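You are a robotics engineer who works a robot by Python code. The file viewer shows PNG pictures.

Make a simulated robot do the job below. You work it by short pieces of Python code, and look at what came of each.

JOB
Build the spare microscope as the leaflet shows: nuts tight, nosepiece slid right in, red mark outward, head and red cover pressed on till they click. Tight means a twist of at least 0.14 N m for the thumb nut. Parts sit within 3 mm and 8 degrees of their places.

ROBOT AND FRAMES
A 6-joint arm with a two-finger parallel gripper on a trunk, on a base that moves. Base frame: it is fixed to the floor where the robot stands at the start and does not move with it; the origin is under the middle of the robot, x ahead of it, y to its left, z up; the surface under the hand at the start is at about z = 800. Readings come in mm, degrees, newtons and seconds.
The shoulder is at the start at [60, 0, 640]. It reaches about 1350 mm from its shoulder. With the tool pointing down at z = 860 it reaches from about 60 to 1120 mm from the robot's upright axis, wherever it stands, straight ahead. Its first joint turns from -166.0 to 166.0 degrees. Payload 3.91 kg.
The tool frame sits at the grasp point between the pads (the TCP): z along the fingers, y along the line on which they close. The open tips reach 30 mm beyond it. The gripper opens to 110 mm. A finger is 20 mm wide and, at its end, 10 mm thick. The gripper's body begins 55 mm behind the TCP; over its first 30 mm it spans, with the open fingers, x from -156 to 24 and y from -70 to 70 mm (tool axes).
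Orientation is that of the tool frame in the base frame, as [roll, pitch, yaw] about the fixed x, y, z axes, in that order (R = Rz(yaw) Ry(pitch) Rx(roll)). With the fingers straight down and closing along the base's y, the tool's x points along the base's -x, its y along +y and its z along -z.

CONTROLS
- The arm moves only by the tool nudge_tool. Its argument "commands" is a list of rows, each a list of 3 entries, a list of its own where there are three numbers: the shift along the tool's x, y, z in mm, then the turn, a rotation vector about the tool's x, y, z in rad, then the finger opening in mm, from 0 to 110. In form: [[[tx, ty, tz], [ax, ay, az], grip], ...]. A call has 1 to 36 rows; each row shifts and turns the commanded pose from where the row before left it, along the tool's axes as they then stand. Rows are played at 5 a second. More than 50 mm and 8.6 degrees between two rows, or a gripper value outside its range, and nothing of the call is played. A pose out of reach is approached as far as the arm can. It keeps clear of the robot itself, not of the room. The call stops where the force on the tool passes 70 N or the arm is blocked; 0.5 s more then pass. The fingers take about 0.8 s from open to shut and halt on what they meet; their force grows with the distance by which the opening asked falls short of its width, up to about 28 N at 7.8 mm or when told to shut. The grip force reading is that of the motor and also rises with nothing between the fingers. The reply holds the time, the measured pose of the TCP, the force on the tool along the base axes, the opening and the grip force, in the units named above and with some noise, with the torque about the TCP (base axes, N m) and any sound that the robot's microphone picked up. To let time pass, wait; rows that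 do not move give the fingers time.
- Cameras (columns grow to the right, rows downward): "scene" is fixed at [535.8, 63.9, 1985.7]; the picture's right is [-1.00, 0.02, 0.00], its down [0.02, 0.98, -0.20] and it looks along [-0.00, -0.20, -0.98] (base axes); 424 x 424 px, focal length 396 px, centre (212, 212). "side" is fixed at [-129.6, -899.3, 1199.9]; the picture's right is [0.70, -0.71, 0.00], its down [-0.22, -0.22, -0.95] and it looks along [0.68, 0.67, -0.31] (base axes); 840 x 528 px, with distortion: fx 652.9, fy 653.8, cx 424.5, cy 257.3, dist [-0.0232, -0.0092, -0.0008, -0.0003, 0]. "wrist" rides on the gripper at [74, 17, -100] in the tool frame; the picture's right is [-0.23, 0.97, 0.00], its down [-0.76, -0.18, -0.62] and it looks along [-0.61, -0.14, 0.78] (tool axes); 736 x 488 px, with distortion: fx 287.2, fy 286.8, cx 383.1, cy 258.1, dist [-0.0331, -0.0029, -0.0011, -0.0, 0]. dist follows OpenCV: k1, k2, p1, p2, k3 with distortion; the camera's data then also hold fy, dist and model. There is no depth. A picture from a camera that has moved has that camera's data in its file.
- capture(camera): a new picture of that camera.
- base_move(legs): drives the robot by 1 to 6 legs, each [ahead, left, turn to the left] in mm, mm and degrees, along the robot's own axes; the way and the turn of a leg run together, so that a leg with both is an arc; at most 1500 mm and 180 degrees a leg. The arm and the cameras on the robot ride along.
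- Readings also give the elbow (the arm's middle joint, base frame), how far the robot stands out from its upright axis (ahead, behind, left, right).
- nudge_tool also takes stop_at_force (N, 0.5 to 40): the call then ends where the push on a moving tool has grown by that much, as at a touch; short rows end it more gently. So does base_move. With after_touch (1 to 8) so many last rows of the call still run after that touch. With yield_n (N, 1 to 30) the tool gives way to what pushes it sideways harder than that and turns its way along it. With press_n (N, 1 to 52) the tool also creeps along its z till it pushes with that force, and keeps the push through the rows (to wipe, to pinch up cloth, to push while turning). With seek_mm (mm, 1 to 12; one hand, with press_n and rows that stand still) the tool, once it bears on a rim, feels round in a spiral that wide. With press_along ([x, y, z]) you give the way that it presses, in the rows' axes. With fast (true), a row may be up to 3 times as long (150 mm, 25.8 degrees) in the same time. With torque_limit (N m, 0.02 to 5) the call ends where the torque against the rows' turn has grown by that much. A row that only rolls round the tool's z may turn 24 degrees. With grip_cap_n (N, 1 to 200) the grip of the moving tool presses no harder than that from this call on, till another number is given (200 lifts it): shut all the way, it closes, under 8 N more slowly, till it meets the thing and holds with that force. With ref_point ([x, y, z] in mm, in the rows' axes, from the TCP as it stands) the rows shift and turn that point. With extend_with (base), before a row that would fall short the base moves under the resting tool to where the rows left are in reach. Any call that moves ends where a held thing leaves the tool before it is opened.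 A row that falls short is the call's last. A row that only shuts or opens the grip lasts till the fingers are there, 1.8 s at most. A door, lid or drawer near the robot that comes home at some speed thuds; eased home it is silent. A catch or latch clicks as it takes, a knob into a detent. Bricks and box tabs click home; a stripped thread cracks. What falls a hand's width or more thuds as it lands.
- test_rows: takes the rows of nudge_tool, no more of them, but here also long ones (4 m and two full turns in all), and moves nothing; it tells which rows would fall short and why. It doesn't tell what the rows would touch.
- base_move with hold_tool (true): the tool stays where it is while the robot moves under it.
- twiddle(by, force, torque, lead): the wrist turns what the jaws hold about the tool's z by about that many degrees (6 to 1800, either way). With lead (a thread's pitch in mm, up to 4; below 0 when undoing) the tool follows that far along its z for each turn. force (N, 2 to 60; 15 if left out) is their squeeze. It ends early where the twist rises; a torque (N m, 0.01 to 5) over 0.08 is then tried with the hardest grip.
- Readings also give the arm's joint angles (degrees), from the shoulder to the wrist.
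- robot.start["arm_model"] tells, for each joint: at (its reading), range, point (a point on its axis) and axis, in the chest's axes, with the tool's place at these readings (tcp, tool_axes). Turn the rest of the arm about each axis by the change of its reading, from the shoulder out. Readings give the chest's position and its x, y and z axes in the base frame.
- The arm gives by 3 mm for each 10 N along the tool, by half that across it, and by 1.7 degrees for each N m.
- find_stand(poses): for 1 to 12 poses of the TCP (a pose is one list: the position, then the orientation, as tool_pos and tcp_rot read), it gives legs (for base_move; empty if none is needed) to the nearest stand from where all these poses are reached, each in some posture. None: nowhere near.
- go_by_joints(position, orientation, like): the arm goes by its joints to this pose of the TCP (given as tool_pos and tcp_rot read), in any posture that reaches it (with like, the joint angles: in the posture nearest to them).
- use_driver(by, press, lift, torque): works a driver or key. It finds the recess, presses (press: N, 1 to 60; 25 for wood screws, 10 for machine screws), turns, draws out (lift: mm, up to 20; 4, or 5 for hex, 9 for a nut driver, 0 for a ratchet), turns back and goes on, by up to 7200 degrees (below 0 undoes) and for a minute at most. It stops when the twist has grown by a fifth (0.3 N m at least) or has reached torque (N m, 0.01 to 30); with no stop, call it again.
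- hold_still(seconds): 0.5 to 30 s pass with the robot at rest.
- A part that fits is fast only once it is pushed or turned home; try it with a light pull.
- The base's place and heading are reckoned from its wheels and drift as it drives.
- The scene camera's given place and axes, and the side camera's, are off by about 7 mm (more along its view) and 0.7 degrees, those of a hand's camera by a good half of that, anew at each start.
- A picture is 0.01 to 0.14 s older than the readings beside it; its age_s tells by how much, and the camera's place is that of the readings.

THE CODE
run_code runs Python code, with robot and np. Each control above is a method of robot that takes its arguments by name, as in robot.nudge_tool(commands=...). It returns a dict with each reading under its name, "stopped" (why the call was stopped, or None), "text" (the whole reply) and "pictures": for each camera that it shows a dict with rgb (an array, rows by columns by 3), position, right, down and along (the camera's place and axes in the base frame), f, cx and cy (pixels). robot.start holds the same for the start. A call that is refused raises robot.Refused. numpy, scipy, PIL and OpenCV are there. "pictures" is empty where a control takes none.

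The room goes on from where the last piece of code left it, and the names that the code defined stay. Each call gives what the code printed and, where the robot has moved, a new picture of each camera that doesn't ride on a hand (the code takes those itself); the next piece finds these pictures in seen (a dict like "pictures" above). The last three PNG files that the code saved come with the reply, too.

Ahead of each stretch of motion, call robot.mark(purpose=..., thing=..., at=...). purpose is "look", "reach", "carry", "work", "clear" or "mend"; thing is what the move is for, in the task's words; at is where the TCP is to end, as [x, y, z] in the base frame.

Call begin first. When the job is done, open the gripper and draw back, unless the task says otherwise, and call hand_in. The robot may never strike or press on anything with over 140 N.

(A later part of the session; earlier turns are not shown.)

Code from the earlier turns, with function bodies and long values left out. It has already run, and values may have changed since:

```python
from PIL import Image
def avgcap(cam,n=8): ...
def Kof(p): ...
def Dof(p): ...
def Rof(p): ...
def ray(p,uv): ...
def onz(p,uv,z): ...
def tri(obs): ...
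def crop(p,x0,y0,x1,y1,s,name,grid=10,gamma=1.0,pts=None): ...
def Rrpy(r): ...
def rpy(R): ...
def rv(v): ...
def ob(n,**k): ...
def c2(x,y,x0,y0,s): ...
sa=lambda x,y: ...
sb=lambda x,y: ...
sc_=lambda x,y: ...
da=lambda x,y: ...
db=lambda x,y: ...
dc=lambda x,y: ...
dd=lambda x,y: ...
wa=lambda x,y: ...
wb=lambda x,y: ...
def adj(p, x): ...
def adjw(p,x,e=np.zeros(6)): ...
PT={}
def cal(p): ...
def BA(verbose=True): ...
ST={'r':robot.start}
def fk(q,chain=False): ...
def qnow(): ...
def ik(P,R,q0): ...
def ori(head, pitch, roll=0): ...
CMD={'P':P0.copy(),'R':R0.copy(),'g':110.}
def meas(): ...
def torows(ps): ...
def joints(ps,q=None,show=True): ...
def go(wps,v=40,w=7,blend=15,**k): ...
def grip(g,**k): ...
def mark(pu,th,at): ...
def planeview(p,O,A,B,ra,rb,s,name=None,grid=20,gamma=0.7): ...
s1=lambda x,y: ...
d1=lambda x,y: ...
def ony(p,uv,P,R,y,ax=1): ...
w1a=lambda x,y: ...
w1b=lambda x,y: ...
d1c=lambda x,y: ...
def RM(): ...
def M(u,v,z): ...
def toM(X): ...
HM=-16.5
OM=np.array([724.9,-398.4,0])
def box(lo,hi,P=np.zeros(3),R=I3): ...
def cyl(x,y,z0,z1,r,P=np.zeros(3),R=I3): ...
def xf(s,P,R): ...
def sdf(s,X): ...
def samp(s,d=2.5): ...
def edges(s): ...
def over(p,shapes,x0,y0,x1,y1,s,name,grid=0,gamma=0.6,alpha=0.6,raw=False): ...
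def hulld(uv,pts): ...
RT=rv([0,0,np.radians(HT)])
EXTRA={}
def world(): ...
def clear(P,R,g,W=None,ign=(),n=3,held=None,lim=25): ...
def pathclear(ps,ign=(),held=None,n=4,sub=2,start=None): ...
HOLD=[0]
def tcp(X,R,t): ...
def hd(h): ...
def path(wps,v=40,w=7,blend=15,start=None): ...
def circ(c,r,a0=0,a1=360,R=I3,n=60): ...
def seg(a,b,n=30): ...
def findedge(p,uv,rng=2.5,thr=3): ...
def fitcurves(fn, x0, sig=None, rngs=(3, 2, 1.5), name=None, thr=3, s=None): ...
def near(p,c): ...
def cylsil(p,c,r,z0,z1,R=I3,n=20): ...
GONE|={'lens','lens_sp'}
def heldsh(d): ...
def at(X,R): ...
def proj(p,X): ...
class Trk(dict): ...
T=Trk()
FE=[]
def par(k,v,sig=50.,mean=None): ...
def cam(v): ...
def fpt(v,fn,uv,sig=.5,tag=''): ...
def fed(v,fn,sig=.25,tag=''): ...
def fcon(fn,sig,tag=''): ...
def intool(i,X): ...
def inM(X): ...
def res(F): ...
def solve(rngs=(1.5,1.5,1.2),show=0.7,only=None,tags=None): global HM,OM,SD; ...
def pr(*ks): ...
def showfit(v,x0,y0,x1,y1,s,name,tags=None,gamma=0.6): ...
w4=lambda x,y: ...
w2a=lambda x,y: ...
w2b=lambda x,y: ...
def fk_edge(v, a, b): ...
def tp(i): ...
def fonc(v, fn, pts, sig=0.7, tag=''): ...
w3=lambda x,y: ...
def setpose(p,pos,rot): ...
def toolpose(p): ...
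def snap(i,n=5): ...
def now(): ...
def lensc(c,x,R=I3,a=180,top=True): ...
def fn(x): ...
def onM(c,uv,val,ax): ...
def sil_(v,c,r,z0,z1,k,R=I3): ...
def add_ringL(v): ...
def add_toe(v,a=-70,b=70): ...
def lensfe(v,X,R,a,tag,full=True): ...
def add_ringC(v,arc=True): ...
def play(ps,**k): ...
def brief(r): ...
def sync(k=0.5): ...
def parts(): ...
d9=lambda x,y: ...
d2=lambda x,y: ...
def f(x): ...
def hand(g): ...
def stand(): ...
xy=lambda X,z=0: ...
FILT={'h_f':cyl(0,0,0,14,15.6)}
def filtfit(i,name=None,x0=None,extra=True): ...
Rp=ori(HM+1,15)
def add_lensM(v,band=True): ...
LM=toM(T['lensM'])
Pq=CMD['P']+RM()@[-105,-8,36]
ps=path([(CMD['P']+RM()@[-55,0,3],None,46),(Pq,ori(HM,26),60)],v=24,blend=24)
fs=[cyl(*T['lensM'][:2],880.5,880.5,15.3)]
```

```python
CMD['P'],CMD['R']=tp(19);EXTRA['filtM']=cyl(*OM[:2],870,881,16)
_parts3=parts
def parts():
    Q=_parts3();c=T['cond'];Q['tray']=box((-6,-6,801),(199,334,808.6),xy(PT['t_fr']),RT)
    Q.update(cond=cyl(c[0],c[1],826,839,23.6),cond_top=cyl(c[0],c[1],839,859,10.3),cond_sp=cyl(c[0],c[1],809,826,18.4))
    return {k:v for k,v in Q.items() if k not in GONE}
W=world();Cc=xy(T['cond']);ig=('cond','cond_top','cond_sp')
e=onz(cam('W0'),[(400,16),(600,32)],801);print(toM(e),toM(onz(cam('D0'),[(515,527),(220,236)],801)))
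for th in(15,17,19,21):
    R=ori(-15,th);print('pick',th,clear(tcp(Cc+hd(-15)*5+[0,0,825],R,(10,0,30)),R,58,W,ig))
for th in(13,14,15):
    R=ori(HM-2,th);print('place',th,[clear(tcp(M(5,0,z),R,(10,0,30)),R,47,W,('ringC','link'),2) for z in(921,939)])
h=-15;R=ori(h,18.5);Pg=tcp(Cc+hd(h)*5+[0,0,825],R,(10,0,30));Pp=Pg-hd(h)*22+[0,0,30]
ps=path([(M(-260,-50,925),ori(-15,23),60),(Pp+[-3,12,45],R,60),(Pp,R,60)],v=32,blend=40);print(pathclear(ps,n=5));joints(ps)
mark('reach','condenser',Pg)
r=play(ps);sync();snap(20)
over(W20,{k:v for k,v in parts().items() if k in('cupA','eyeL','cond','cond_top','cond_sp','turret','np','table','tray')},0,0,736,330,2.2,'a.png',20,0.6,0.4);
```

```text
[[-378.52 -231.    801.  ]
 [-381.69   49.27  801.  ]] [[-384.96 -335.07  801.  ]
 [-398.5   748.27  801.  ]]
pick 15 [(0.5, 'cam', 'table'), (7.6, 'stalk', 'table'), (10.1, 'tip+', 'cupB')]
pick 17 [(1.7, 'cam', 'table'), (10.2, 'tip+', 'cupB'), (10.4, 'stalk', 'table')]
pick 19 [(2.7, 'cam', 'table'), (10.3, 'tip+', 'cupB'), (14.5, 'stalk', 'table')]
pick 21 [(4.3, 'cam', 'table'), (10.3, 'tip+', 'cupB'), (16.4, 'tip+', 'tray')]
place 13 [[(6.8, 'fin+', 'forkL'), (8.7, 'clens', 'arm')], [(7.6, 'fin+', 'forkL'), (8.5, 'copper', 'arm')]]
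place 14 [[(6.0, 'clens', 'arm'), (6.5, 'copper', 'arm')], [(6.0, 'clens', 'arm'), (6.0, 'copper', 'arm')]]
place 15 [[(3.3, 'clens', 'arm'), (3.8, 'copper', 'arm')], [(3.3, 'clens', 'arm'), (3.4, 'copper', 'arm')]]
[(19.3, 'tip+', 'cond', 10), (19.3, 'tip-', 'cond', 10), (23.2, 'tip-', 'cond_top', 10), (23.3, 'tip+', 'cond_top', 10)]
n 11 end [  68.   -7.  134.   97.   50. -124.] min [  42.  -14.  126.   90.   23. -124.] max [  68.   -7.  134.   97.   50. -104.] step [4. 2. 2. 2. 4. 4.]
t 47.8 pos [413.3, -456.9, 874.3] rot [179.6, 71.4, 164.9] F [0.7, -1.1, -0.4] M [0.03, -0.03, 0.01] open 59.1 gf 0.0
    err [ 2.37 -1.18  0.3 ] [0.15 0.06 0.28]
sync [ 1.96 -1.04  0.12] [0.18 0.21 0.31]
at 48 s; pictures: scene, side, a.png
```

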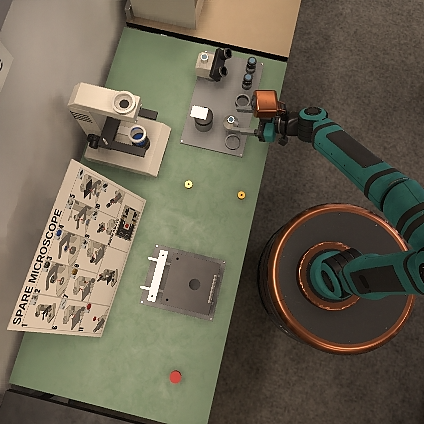

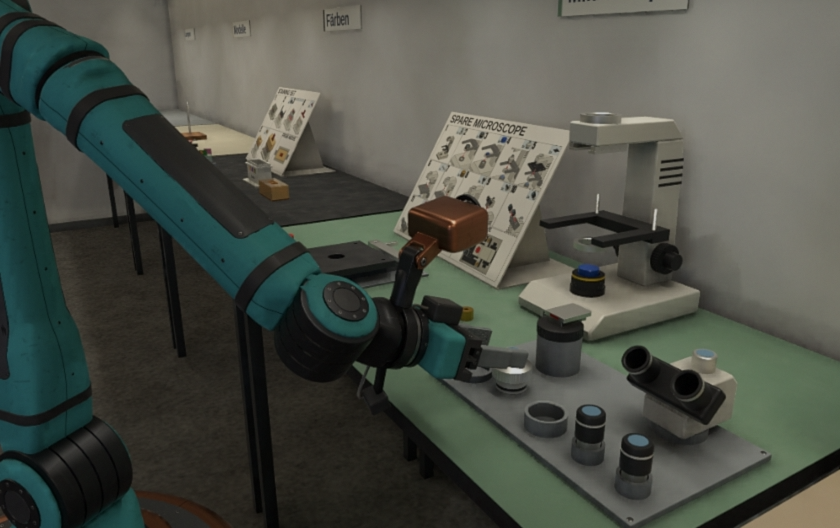

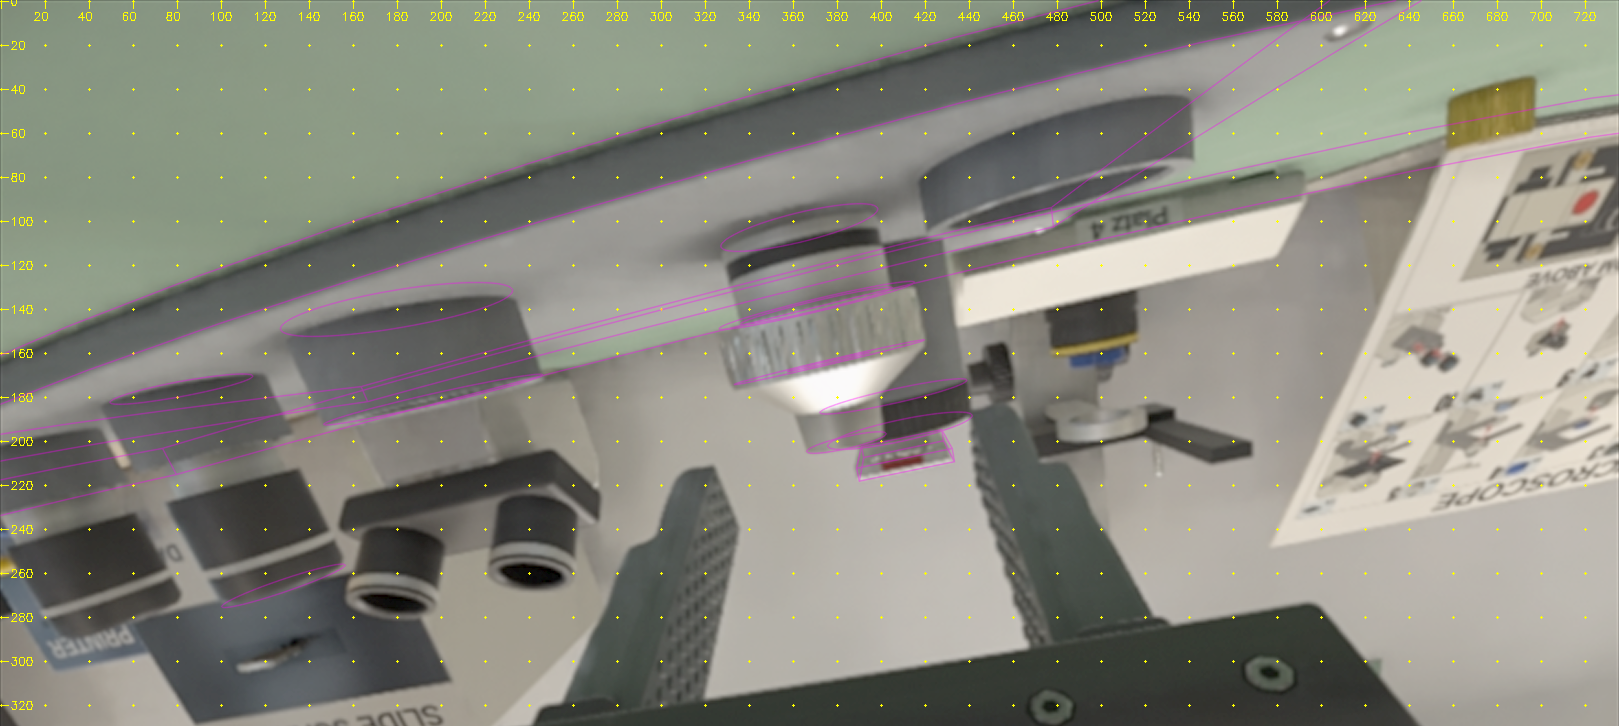

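```python
v='W20'
for k in(0,1):
    fed(v,lambda k=k,v=v:sil_(v,xy(T['cond']),T['cdim'][1],828,837,k),.4,tag='cnd');fed(v,lambda k=k,v=v:sil_(v,xy(T['cupA']),T['cupO'][2],812,824,k),tag='cupO')
    fed(v,lambda k=k,v=v:sil_(v,xy(T['eyeL']),T['edim'][1],834,846,k),.3,tag='eye')
fed(v,lambda:circ(xy(T['cond'],T['cdim'][4]),T['cdim'][1],105,225),.4,tag='cnd');a=near(cam(v),T['eyeL']);fed(v,lambda a=a:circ(xy(T['eyeL'],T['edim'][3]),T['edim'][1],a-50,a+50),.3,tag='eye')
for a in[((0,1,4),(0,2,4)),((0,2,3),(0,2,4)),((0,2,3),(40,2,3))]: fk_edge(v,*a)
solve((3,2,1.5),only=['e20'],tags=('cnd','cupO','eye','fork'),show=0);pr('e20')
CMD['P'],CMD['R']=tp(20)
R=ori(h,19);Pg=tcp(Cc+hd(h)*4.5+[0,0,825.5],R,(10,0,30))
ps=path([(Pg-hd(h)*7+[0,0,3],R,59),(Pg,R,59)],v=6,blend=8);print(pathclear(ps,ig))
r=play(ps,stop_at_force=4)
if not r['stopped']: r=grip(0,grip_cap_n=18);HOLD[0]=47
snap(21,3);P,R=toolpose(W21);fs=[W['cond']]
Image.fromarray(np.hstack([over(W21,fs,300,140,470,300,4.5,None,alpha=.3),over(D21,fs+[xf(hand(47)[k],P,R) for k in('tip-','cam')],370,290,550,470,4,None,alpha=.3)])).save('a.png')
```

```text
e20 [-0.69  0.62 -0.96 -0.05 -0.06  0.07] +- [0.08 0.12 0.09 0.08 0.06 0.05]
[(3.2, 'cam', 'table', 7), (10.5, 'tip+', 'cupB', 7), (15.2, 'stalk', 'table', 7), (16.9, 'tip+', 'tray', 7)]
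t 50.1 pos [431.8, -463.1, 845.6] rot [-179.3, 71.3, 165.4] F [-0.1, -0.7, -1.4] M [-0.02, -0.01, 0.01] open 59.1 gf 0.0
    err [-0.06 -1.78  0.88] [-0.3  -0.23 -0.26]
t 51.1 pos [431.8, -463.3, 846.0] rot [-179.5, 70.9, 165.1] F [-1.3, 0.0, 1.9] M [0.02, -0.03, -0.01] open 46.6 gf 15.5
    ['mean force: [-0.16, 0.1, 0.61]']
    err [-0.06 -1.98  1.28] [-0.13  0.14 -0.37]
at 51 s; pictures: scene, side, a.png
```

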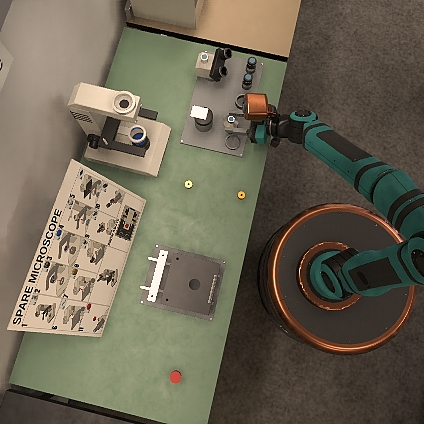

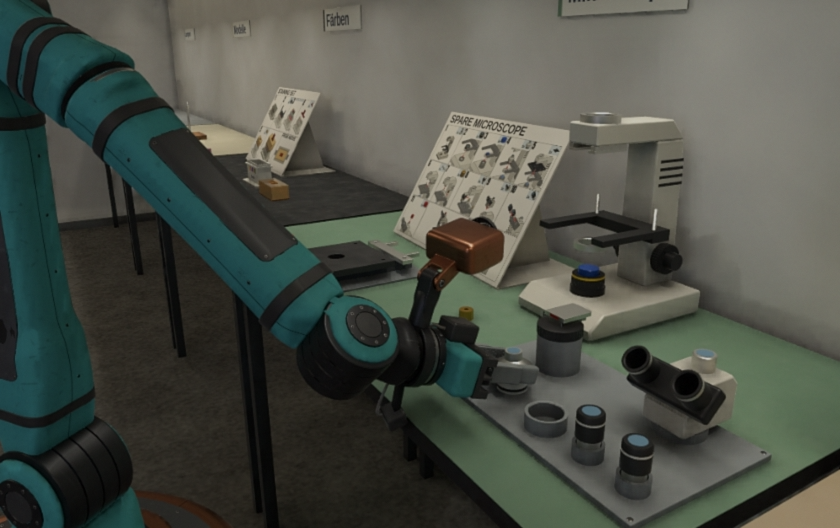

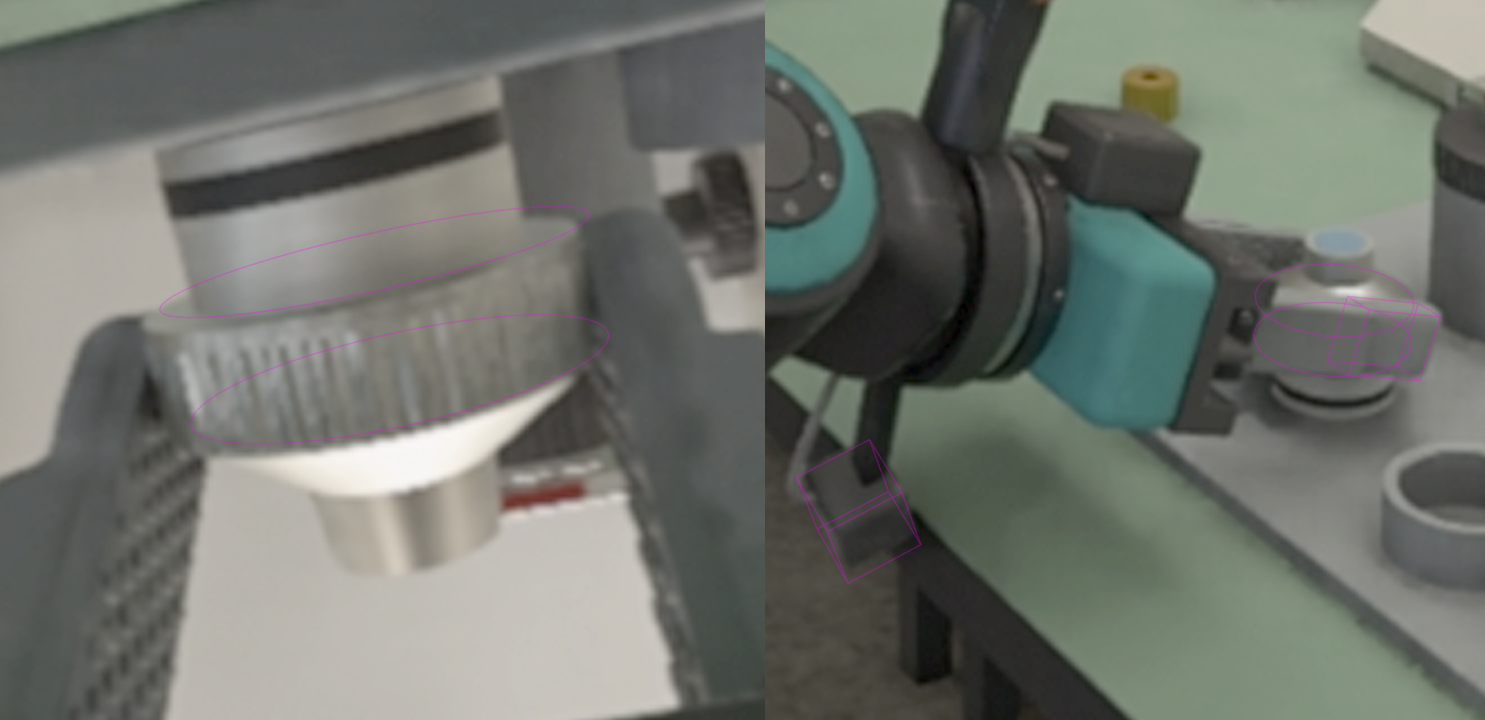

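```python
sync(0.45);P,R=CMD['P'],CMD['R'];GONE|=set(ig)
Lc=Cc+[0,0,809];Lc=Lc-R[:,1]*((Lc-P)@R[:,1]);OBJ={'t':R.T@(Lc-P),'R':R.T@rv([0,0,np.radians(h)])};print(OBJ['t'])
COND={'h_sp':cyl(0,0,0,17,18.4),'h_band':cyl(0,0,17,30,23.5),'h_top':cyl(0,0,30,50,10.3)}
Rp=ori(HM,15);R1=ori(-15,17)
mark('carry','condenser',at(M(0,0,904),Rp))
ps=path([(P-hd(h)*6+[0,0,45],R,0),(at(M(-245,-90,890),R),R,0),(at(M(-160,-5,922),R1),R1,0),(at(M(-56,0,926),Rp),Rp,0)],v=28,blend=40)
print(pathclear(ps,held=heldsh(COND),n=6));joints(ps)
r=play(ps);sync();snap(22)
RC=OBJ['R'].copy();par('condh',OBJ['t'],[1,.15,1])
def condfe(i,side=True):
    v=f'W{i}';X=lambda:intool(i,T['condh']);R=lambda:tp(i)[1]@RC
    for k in(0,1): fed(v,lambda k=k:sil_(v,X(),T['cdim'][0],3,14,k,R()),.4,tag='ch');fed(v,lambda k=k:sil_(v,X(),T['cdim'][2],45,49,k,R()),.4,tag='ch')
    fed(v,lambda:circ(X()+R()[:,2]*(T['cdim'][4]-809),T['cdim'][1],130,230,R()),.4,tag='ch')
    if side:
        for k in(0,1): fed(f'D{i}',lambda k=k:sil_(f'D{i}',X(),T['cdim'][2],43,49,k,R()),.5,tag='ch')
condfe(22);add_lensM('W22');add_ringL('W22')
solve((3,2,1.5),only=['e22','condh'],tags=('ringL','lM','ch'));pr('e22','condh');print(toM(intool(22,T['condh'])))
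Image.fromarray(np.hstack([showfit('W22',280,20,490,310,3,None),over(D22,[xf(s,*tp(22)) for s in heldsh(COND).values()],520,170,630,257,10,None,alpha=.3)])).save('a.png')
```

```text
sync [-0.02 -1.62  1.37] [-0.15  0.04 -0.17]
[27.71  0.   31.15]
[(4.9, 'cam', 'table', 0), (5.8, 'h_sp', 'tray', 0), (13.1, 'h_sp', 'ringC', 13), (13.4, 'h_sp', 'table', 0), (14.9, 'tip+', 'forkL', 13), (14.9, 'tip-', 'forkR', 13)]
n 14 end [  39.   -3.  122.  118.   25. -127.] min [  39.  -12.  122.   95.   25. -127.] max [  66.   -3.  134.  118.   48. -114.] step [4. 2. 2. 4. 3. 3.]
t 54.5 pos [652.6, -377.8, 958.9] rot [-179.6, 75.1, 164.0] F [0.2, 1.5, -0.9] M [-0.03, 0.01, -0.02] open 46.6 gf 16.1
    err [-0.8  -0.42 -1.93] [-0.13 -0.07 -0.3 ]
sync [-0.79 -0.21 -1.41] [-0.05 -0.01 -0.29]
[('W18', 'lM', 0.9), ('W22', 'lM', 0.9)]
e22 [ 1.31 -0.77 -0.64  0.02 -0.11 -0.02] +- [0.31 0.18 0.13 0.11 0.12 0.12]
condh [27.82 -0.01 30.39] +- [0.24 0.07 0.31]
[-55.93  -0.93 924.07]
at 54 s; pictures: scene, side, a.png
```

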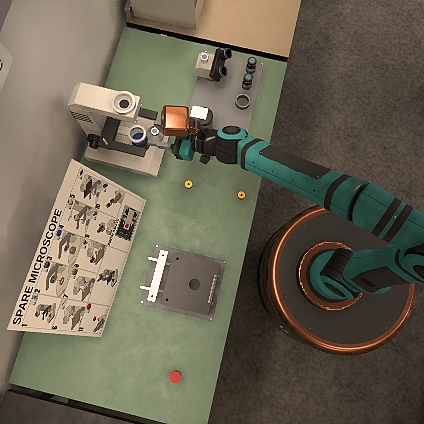

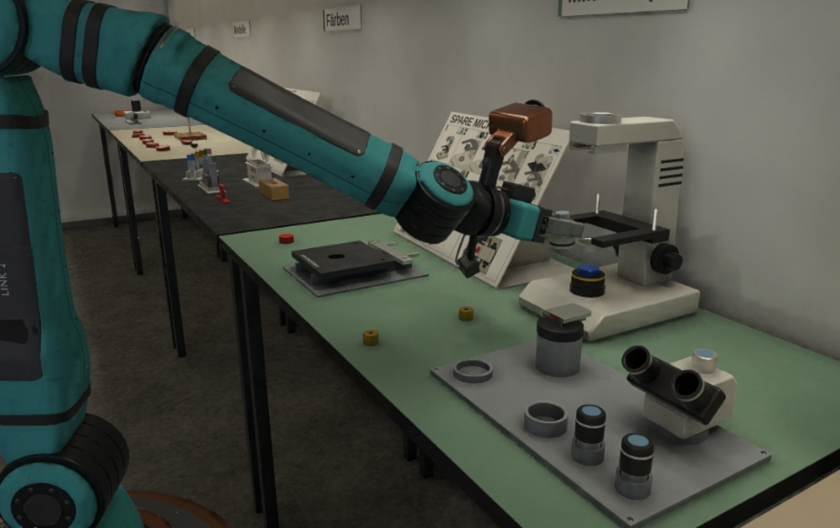

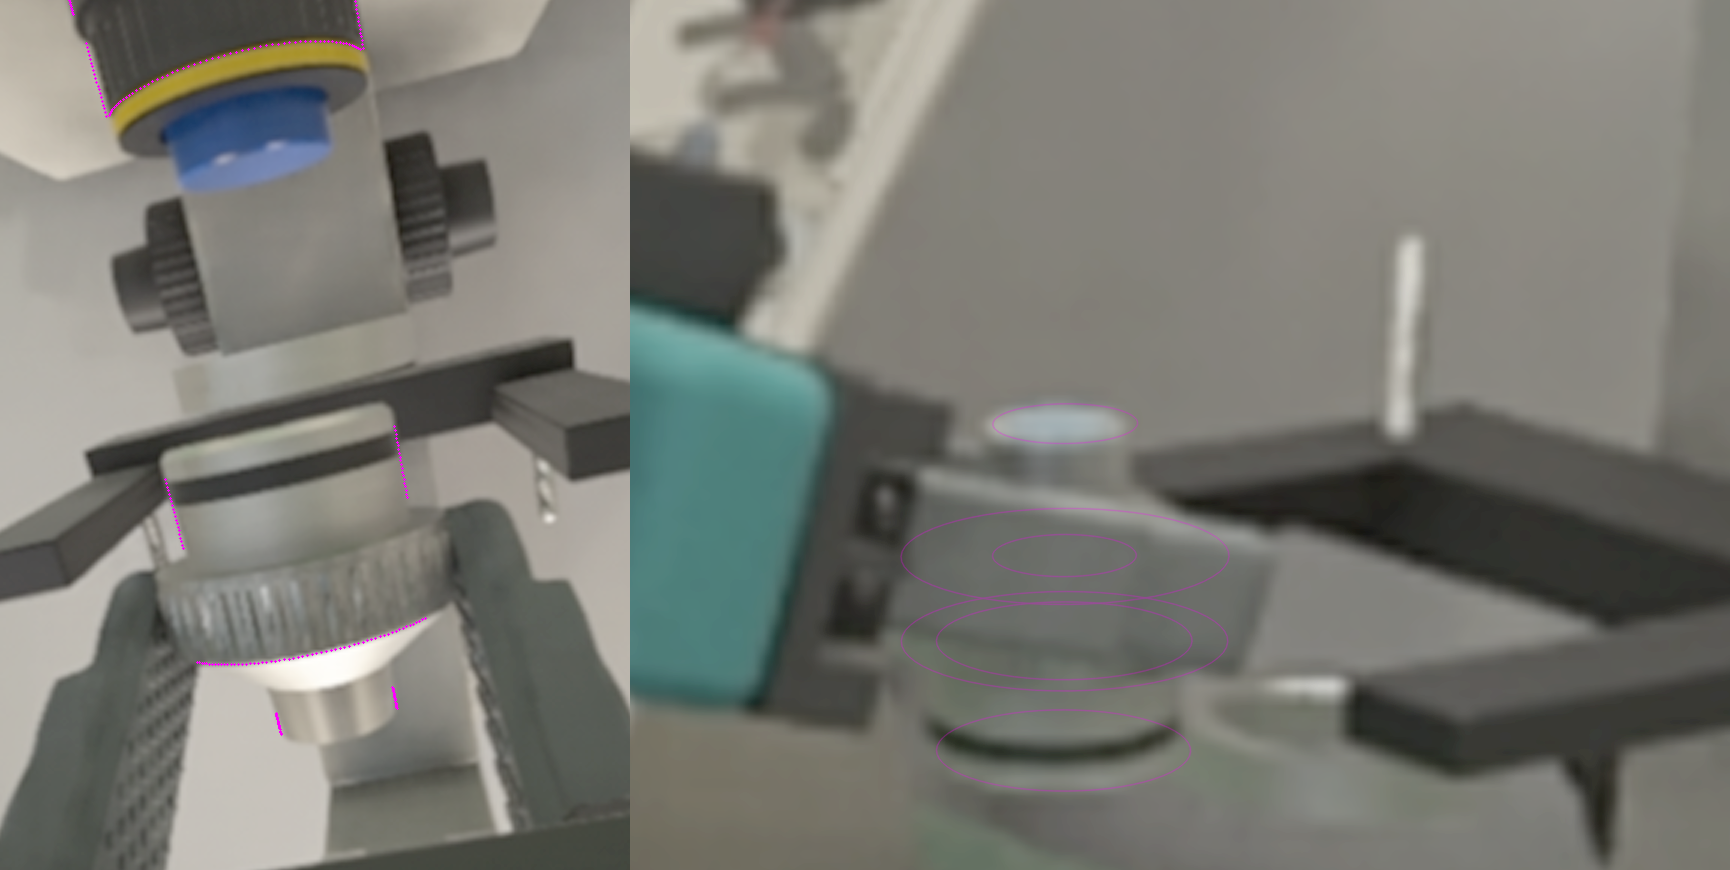

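```python
FE[:]=[F for F in FE if not(F['tag']=='lM' and int(F['v'][1:])>=16)]
def add_fork_under(v):
    for s in(1,-1): fk_edge(v,(0,s*2,3),(40,s*2,3));fk_edge(v,(0,s*1,4),(0,s*2,4));fk_edge(v,(0,s*2,3),(0,s*2,4))
add_fork_under('W22')
par('blk',[3.0,6.3])
def bandfe(i,side=True):
    X=lambda:intool(i,T['condh']);R=lambda:tp(i)[1]@RC
    for j in(0,1):
        fed(f'W{i}',lambda j=j:circ(X()+R()[:,2]*T['blk'][j],T['cdim'][0],110,250,R()),.3,tag='ch')
bandfe(22)
solve((3,2,1.5),only=['e22','condh','blk'],tags=('ringL','fork','ch'),show=0);pr('e22','condh','blk');print(toM(intool(22,T['condh'])))
OBJ['t']=T['condh'].copy();CMD['P'],CMD['R']=tp(22);Rp=ori(HM-1,14.8)
ps=path([(at(M(0.5,0,924.5),Rp),Rp,0)],v=9);print(pathclear(ps,held=heldsh(COND),n=6))
r=play(ps,stop_at_force=4);snap(23);add_ringL('W23');add_fork_under('W23')
for k in(0,1): fed('W23',lambda k=k:sil_('W23',inM((0,0,0)),T['ringC'][2],913,919,k),tag='ringC')
solve((4,3,2,1.5),only=['e23'],tags=('ringL','ringC','fork'),show=0);pr('e23');print(toM(intool(23,T['condh'])))
Image.fromarray(np.hstack([showfit('W23',180,0,600,290,2.5,None),over(D23,[xf(s,*tp(23)) for s in heldsh(COND).values()],555,190,628,263,725/73+1e-6,None,alpha=.3)])).save('a.png')
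crop(D23,520,85,640,175,8,'b.png',0,0.6);
```

```text
e22 [ 0.4   0.07 -0.24 -0.08 -0.07 -0.  ] +- [0.12 0.09 0.07 0.06 0.09 0.12]
condh [27.38 -0.1  31.03] +- [0.21 0.06 0.27]
blk [3.18 6.9 ] +- [0.15 0.15]
[-56.32  -0.5  924.73]
[(2.2, 'h_sp', 'ringC', 6), (4.9, 'clens', 'arm', 8), (4.9, 'copper', 'arm', 8), (5.0, 'h_sp', 'link', 8), (8.4, 'clens', 'ringH', 8), (9.0, 'fin+', 'forkL', 8)]
t 57.4 pos [708.7, -393.0, 961.5] rot [-179.8, 75.0, 163.1] F [0.2, 0.2, -1.1] M [0.03, 0.05, -0.02] open 46.6 gf 15.4
    err [ 0.95 -0.47  2.61] [ 0.01  0.21 -0.01]
e23 [ 0.25  0.2  -1.26 -0.08 -0.05  0.05] +- [0.06 0.04 0.03 0.05 0.09 0.11]
[  1.81   0.63 926.04]
at 57 s; pictures: scene, side, a.png, b.png
```

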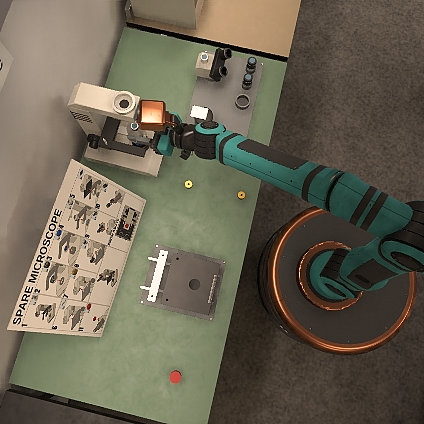

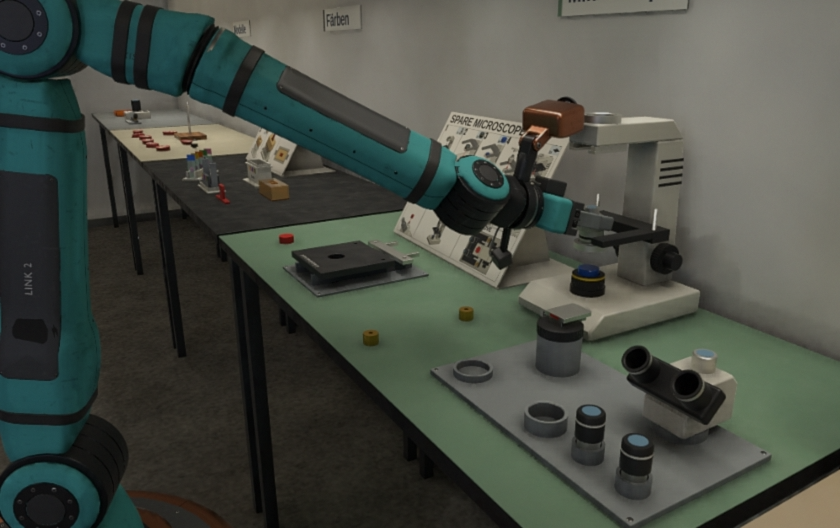

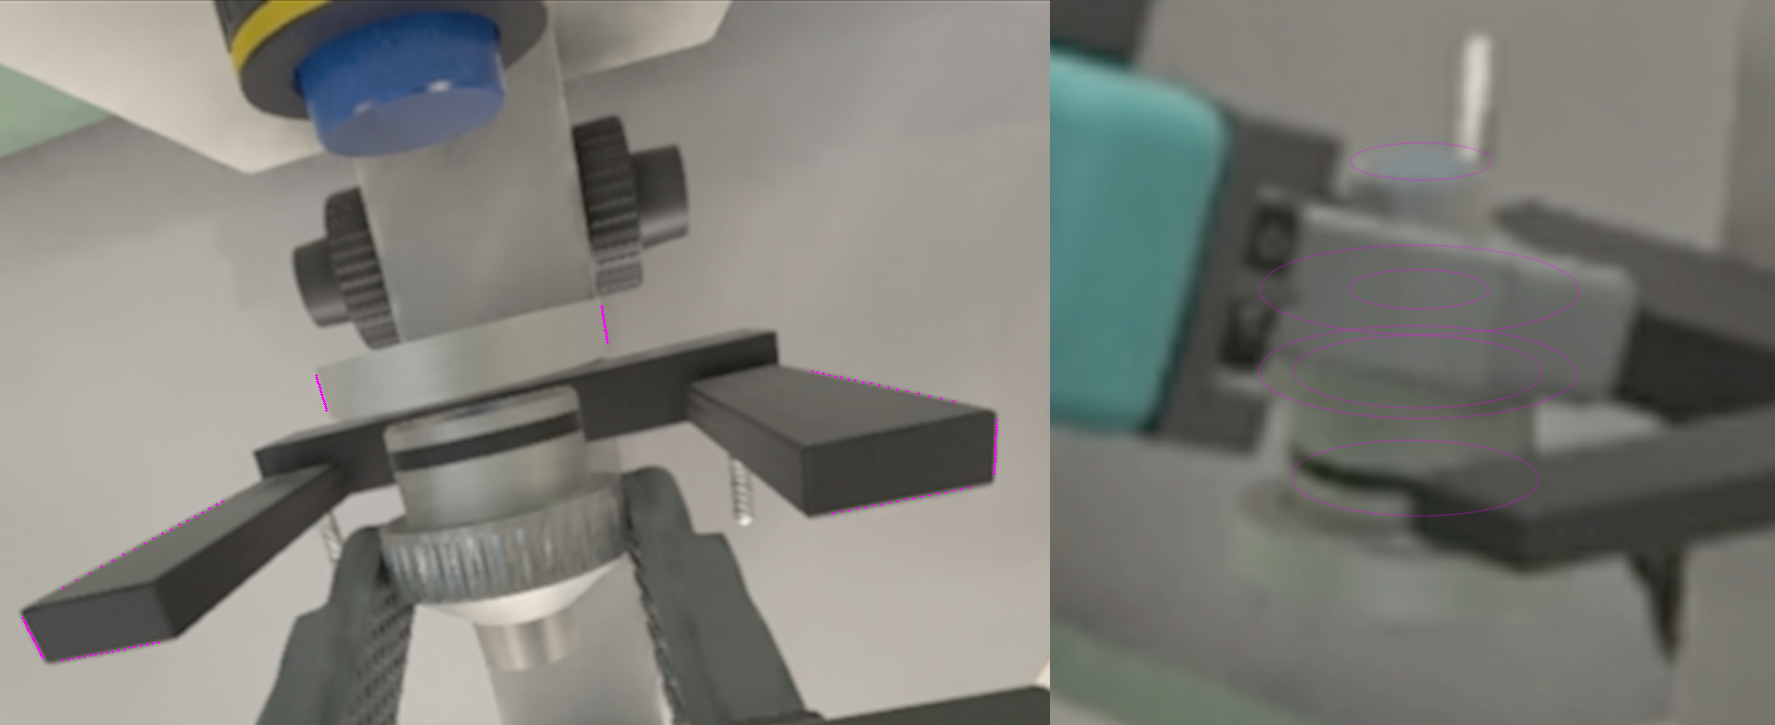

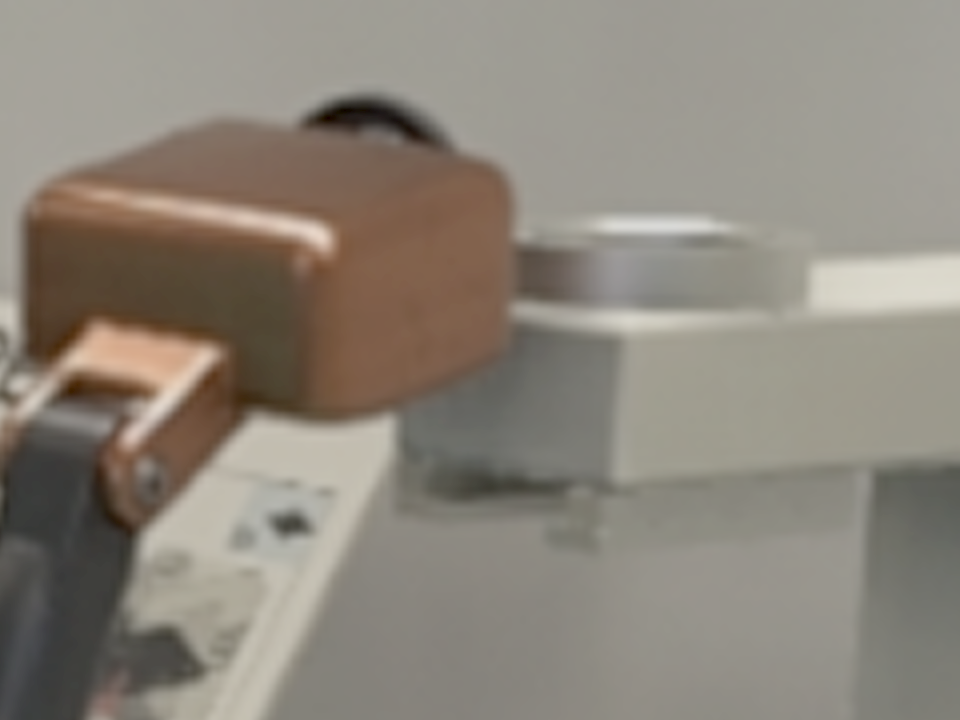

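```python
CMD['P'],CMD['R']=tp(23);Rq=ori(HM-1,15.4)
r=go([(at(M(0.4,0,922.5),Rq),Rq,0),(at(M(1.1,0,901.5),Rq),Rq,0)],v=2.6,w=.5,blend=1,stop_at_force=7);snap(24);add_fork_under('W24')
for k in(0,1): fed('W24',lambda k=k:sil_('W24',inM((0,0,0)),T['ringC'][2],913,919,k),tag='ringC')
solve((4,3,2,1.5),only=['e24'],tags=('ringC','fork'),show=0);pr('e24');print(toM(intool(24,T['condh'])))
Image.fromarray(np.hstack([crop(W24,280,100,490,300,4,None,0,.7),crop(D24,550,190,630,270,10,None,0,.7)])).save('a.png')
```

```text
t 60.5 pos [709.8, -392.8, 939.0] rot [-179.9, 74.9, 163.3] F [1.2, -0.4, 0.1] M [0.0, -0.04, -0.02] open 46.5 gf 15.7
    ["stopped in row 12: the force on the tool changed by as much as was asked; the commanded pose now lies on the row's line, as far along as the tool got"]
    err [1.13 0.   2.87] [-0.11 -0.28  0.29]
e24 [-0.18 -0.35 -0.53 -0.15  0.01 -0.06] +- [0.06 0.04 0.04 0.06 0.1  0.1 ]
[  2.22   0.02 904.02]
at 61 s; pictures: scene, side, a.png
```

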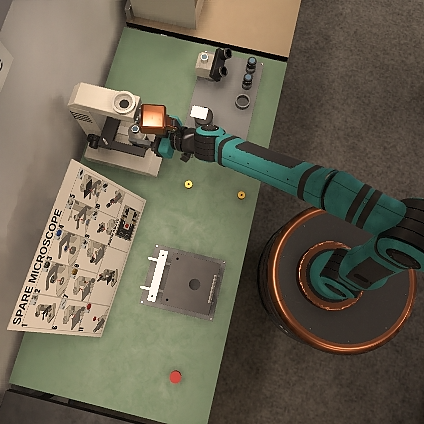

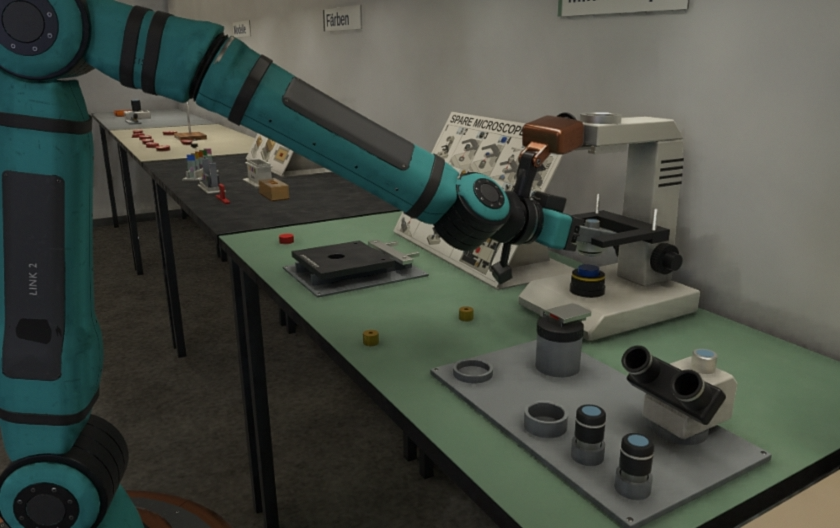

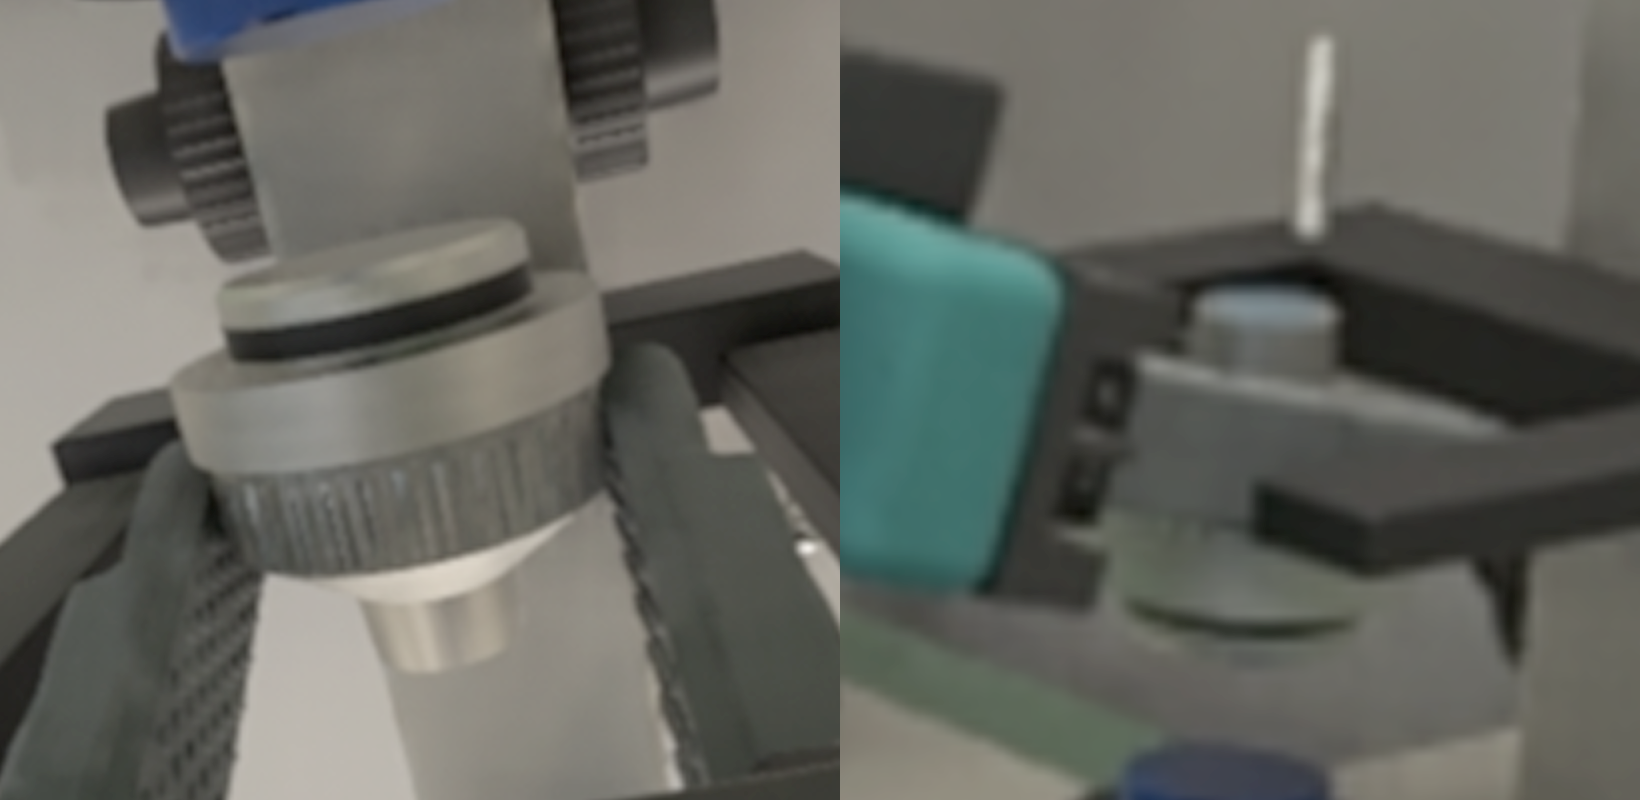

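```python
HOLD[0]=0;CMD['P'],CMD['R']=tp(24)
Pq=CMD['P']+RM()@[-125,0,50]
mark('clear','condenser',Pq)
r=grip(54)
EXTRA.update(cM1=cyl(*OM[:2],904,934,23.5),cM2=cyl(*OM[:2],934,954,10.3))
ps=path([(CMD['P']+RM()@[-12,0,2],None,54),(CMD['P']+RM()@[-60,0,10],None,54),(Pq,None,36)],v=26,blend=24);print(pathclear(ps,n=6))
r=play(ps);sync();snap(25);add_fork_under('W25');add_ringL('W25')
solve((3,2,1.5),only=['e25'],tags=('ringL','fork'),show=0);pr('e25')
Image.fromarray(np.hstack([over(cam('W25'),[cyl(*OM[:2],921,934,23.3),cyl(*OM[:2],953.6,953.6,10.3)],280,20,490,220,4,None,0,.7,.3,True),crop(D25,550,200,630,280,10,None,0,.7)])).save('a.png')
print([toM(T[n]) for n in('st_c','st_hR','st_hL','bar_hR','bar_hL')])
cD=cam('D0')
for n,a in[('FR',dc(363,320)),('FL',dc(192,190)),('BL',dc(600,124)),('BR',dc(812,245))]: print(n,toM(onz(cD,a,T['st_c'][2])))
print(onM(cD,dc(365,353),toM(onz(cD,dc(363,320),T['st_c'][2]))[1],1))
```

```text
t 61.2 pos [708.7, -392.3, 938.6] rot [-179.9, 74.9, 163.1] F [-0.8, -0.2, 0.1] M [0.01, -0.01, -0.01] open 53.6 gf 0.1
    ['mean force: [0.5, -0.59, -0.29]']
    err [-0.85  0.78  0.08] [ 0.06  0.01 -0.14]
[(1.1, 'tip-', 'ringC', 0), (1.2, 'tip+', 'ringC', 0), (3.4, 'tip-', 'cM1', 0), (3.6, 'tip+', 'cM1', 0), (4.3, 'fin+', 'forkL', 0), (5.4, 'fin-', 'forkR', 0)]
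t 63.2 pos [589.0, -356.8, 989.9] rot [-179.7, 74.7, 163.3] F [0.3, 1.1, 0.5] M [0.0, -0.01, 0.0] open 35.9 gf 0.1
    err [-0.45  1.65  1.38] [ 0.07  0.21 -0.14]
sync [-0.45  1.69  1.68] [ 0.04  0.2  -0.03]
e25 [ 0.25 -0.73 -0.43 -0.09 -0.17 -0.03] +- [0.23 0.17 0.14 0.08 0.11 0.12]
[array([-269.03,  369.11,  837.89]), array([-202.01,  310.63,  837.87]), array([-204.43,  430.51,  837.87]), array([-158.08,  311.69,  834.03]), array([-160.56,  431.6 ,  834.04])]
FR [-328.12  294.01  837.89]
FL [-330.74  438.75  837.89]
BL [-189.6   442.95  837.89]
BR [-186.82  292.25  837.89]
[-328.08  294.01  827.98]
at 63 s; pictures: scene, side, a.png
```

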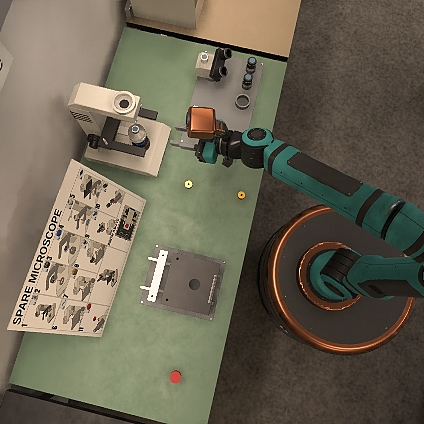

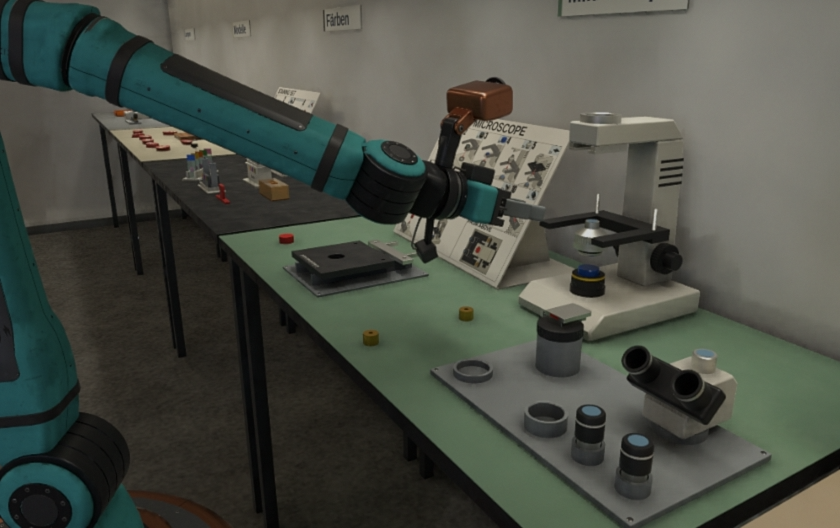

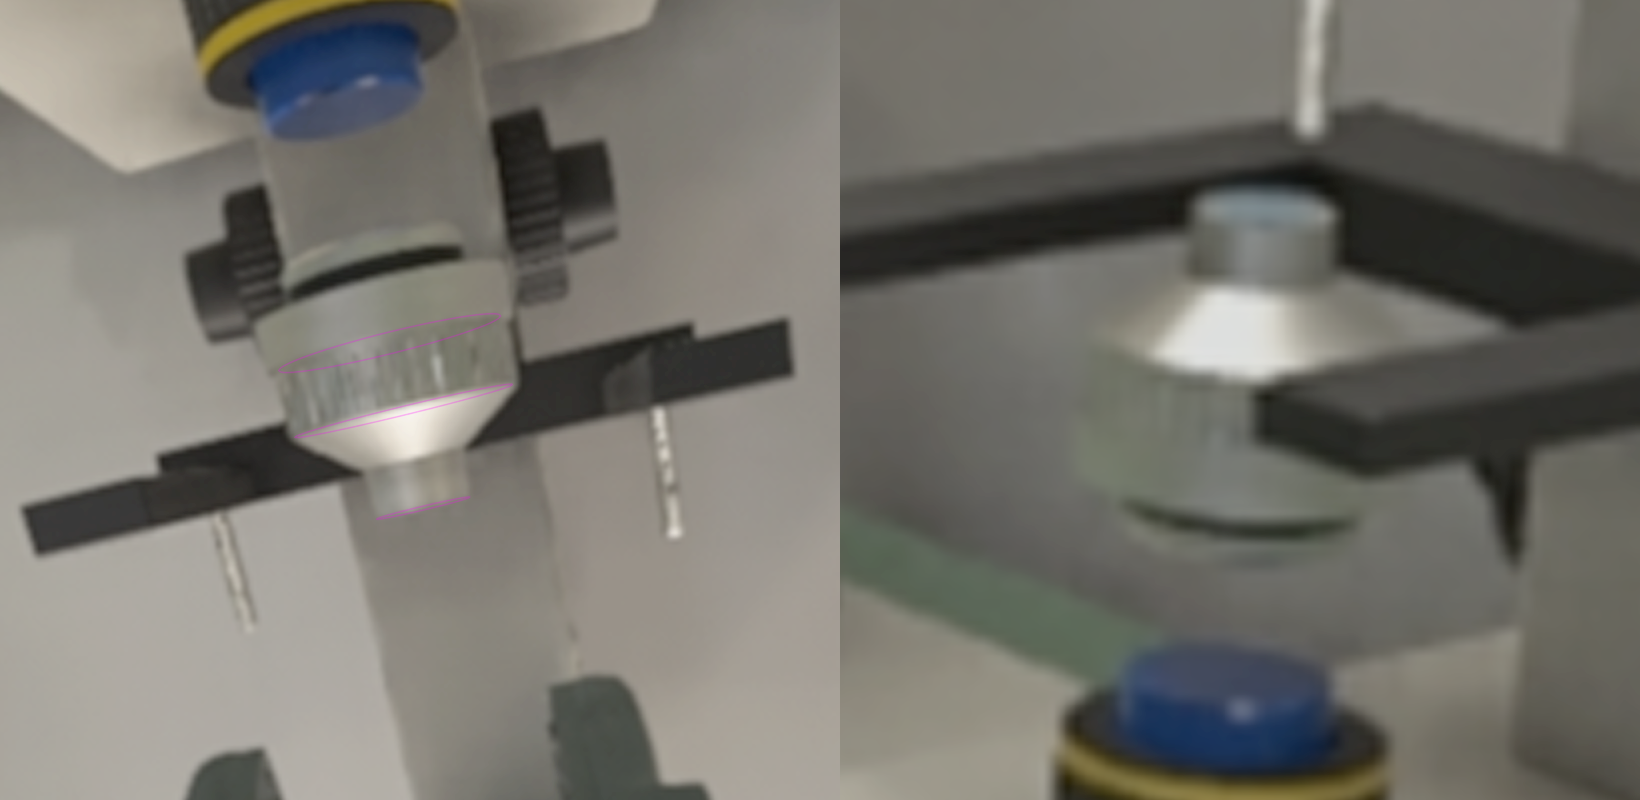

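```python
for s in(1,-1):
    pass
fpt('W25',lambda:inM(T['stud']),c2(675,540,280,20,4),.5,'stud');fpt('W25',lambda:inM(T['stud']*[1,-1,1]),c2(251,633,280,20,4),.5,'stud')
fpt('W23',lambda:inM(T['stud']),c2(744,526,180,0,2.5),.6,'stud');fpt('W22',lambda:inM(T['stud']),c2(549,523,280,20,3),.6,'stud')
def keyq(b):
    d=np.array([b[0],b[1],0.]);o={}
    def q(n,X,R,t,q0): qq,e=ik(tcp(X,R,t)-d,R,np.array(q0,float));o[n]=qq;print('  ',n,qq.round(),'ERR' if e>1 else '');return qq
    q('mid',M(-250,120,1000),ori(-15,0,90),(0,0,0),[20,-20,130,0,-40,90])
    q('st pick',M(-329,368,833),ori(-15,0,90),(0,0,8),[-40,0,120,60,-70,30])
    q('st place',M(-60,0,950),ori(HM,0,90),(0,0,8),[0,0,120,0,-40,90])
    qq=[20,30,80,0,40,0]
    for dh in(25,60,90,120): qq=q(f'nutR{dh}',M(66,-60,966),ori(HM+dh,45),(10,0,28),qq)
    qq=[20,30,80,-30,40,0]
    for dh in(-25,-55,-85): qq=q(f'nutL{dh}',M(66,60,966),ori(HM+dh,45),(10,0,28),qq)
    q('np pick',M(-164,-126,864),ori(-15,22),(0,0,18),[0,0,120,0,-30,0]);q('np place',M(-12,0,1050),ori(HM,22),(0,0,18),[0,0,100,0,30,0])
    q('eye',M(-30,0,1200),ori(HM,45),(0,0,18),[0,0,80,0,30,0])
for b in[(-110,-380),(-60,-180),(-130,-100)]: print(b);keyq(b)
print(ST['r']['robot x, y, heading'],ST['r']['joint angles'])
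```

```text
(-110, -380)
   mid [-30. -11. 130.  64. -52.  39.] 
   st pick [-53.  14. 123.  74. -75.  49.] 
   st place [ -6.   0. 125.  35. -41.  62.] 
   nutR25 [ 10.   9.  94.  23.  36. -33.] 
   nutR60 [ 16.  15.  87.  45.  61. -76.] 
   nutR90 [ 18.  23.  75.  45.  85. -97.] 
   nutR120 [  16.   32.   61.   40.  108. -114.] 
   nutL-25 [ -9.  16.  85. -42.  55.  68.] 
   nutL-55 [-12.  23.  74. -45.  79.  90.] 
   nutL-85 [-11.  33.  60. -42. 104. 108.] 
   np pick [  6. -12. 138.  32. -16. -27.] 
   np place [ -4.  -1. 107. -68.  20.  74.] 
   eye [ -3.   2.  80. -16.  56.  23.] 
(-60, -180)
   mid [ -3. -22. 139.  36. -32.  58.] 
   st pick [-42.  -0. 142.  63. -70.  56.] 
   st place [ 17.  -3. 129.  -2. -36.  92.] 
   nutR25 [ 27.  11.  92.  37.  45. -55.] 
   nutR60 [ 31.  18.  82.  46.  73. -87.] 
   nutR90 [  31.   27.   69.   43.   97. -105.] 
   nutR120 [  29.   36.   55.   36.  118. -123.] 
   nutL-25 [  6.  10.  93. -36.  44.  54.] 
   nutL-55 [  2.  17.  84. -45.  67.  83.] 
   nutL-85 [  2.  25.  72. -44.  92. 101.] 
   np pick [ 36. -10. 136. -58. -23.  48.] 
   np place [ 17.  -4. 110.   8.   7.  -8.] 
   eye [17. -1. 82.  1. 53. -1.] 
(-130, -100)
   mid [  9. -14. 133.  12. -30.  79.] 
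   st pick [-28.   1. 141.  50. -63.  62.] 
   st place [ 23.   6. 119. -11. -35.  99.] 
   nutR25 [ 30.  21.  79.  36.  49. -55.] 
   nutR60 [ 34.  29.  65.  45.  78. -84.] 
   nutR90 [  33.   40.   47.   44.  104. -100.] 
   nutR120 [  31.   60.    9.   46.  136. -108.] 
   nutL-25 [ 12.  18.  82. -30.  43.  45.] 
   nutL-55 [  8.  24.  73. -44.  66.  76.] 
   nutL-85 [  7.  34.  58. -45.  92.  94.] 
   np pick [ 38.   0. 126. -62. -25.  50.] 
   np place [ 22.   5. 100.  37.   9. -39.] 
   eye [22.  9. 71.  5. 55. -7.] 
[0.9, 0.8, 0.1] [41.5, -10.8, 0.0, 125.3, 107.4, 24.9, -116.0]
at 63 s; pictures: none, as the robot has not moved
```

```python
def jpath(q0,q1,g,n=16): return [(*fk(q0+(q1-q0)*a),g) for a in np.linspace(0,1,n+1)[1:]]
def like(q): return [float(a) for a in np.insert(np.round(q,1),2,0)]
def goj(P,R,q):
    r=robot.go_by_joints(position=[float(a) for a in P],orientation=[float(a) for a in rpy(R)],like=like(q));ST['r']=r;CMD['P'],CMD['R']=np.array(P,float),R;brief(r);print(r['joint angles'],meas()[0]-P);return r
Rm=ori(-15,0,90);Pm=M(-250,120,980)
q1,e=ik(Pm,Rm,np.array([20,-20,135,0,-35,90.]));print(q1,e)
ps=jpath(qnow(),q1,36);print(pathclear(ps));print([toM(p[0]).round() for p in ps[::3]])
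for a in np.linspace(0,1,6): print(ik(Pm-a*np.array([-110,-380,0]),Rm,q1)[0].round())
```

```text
[ 31.5  -23.21 142.03 -31.62 -32.8  117.42] 4.752478242002889e-13
[]
[array([-160.,    5.,  974.]), array([-194.,    0.,  936.]), array([-219.,   -8.,  931.]), array([-231.,    2.,  949.]), array([-236.,   45.,  973.]), array([-250.,  120.,  980.])]
[ 31. -23. 142. -32. -33. 117.]
[ 17. -25. 143.  -4. -28.  93.]
[  2. -23. 142.  26. -31.  68.]
[-11. -20. 140.  45. -39.  52.]
[-22. -15. 136.  55. -47.  45.]
[-30. -10. 132.  62. -53.  42.]
at 63 s; pictures: none, as the robot has not moved
```

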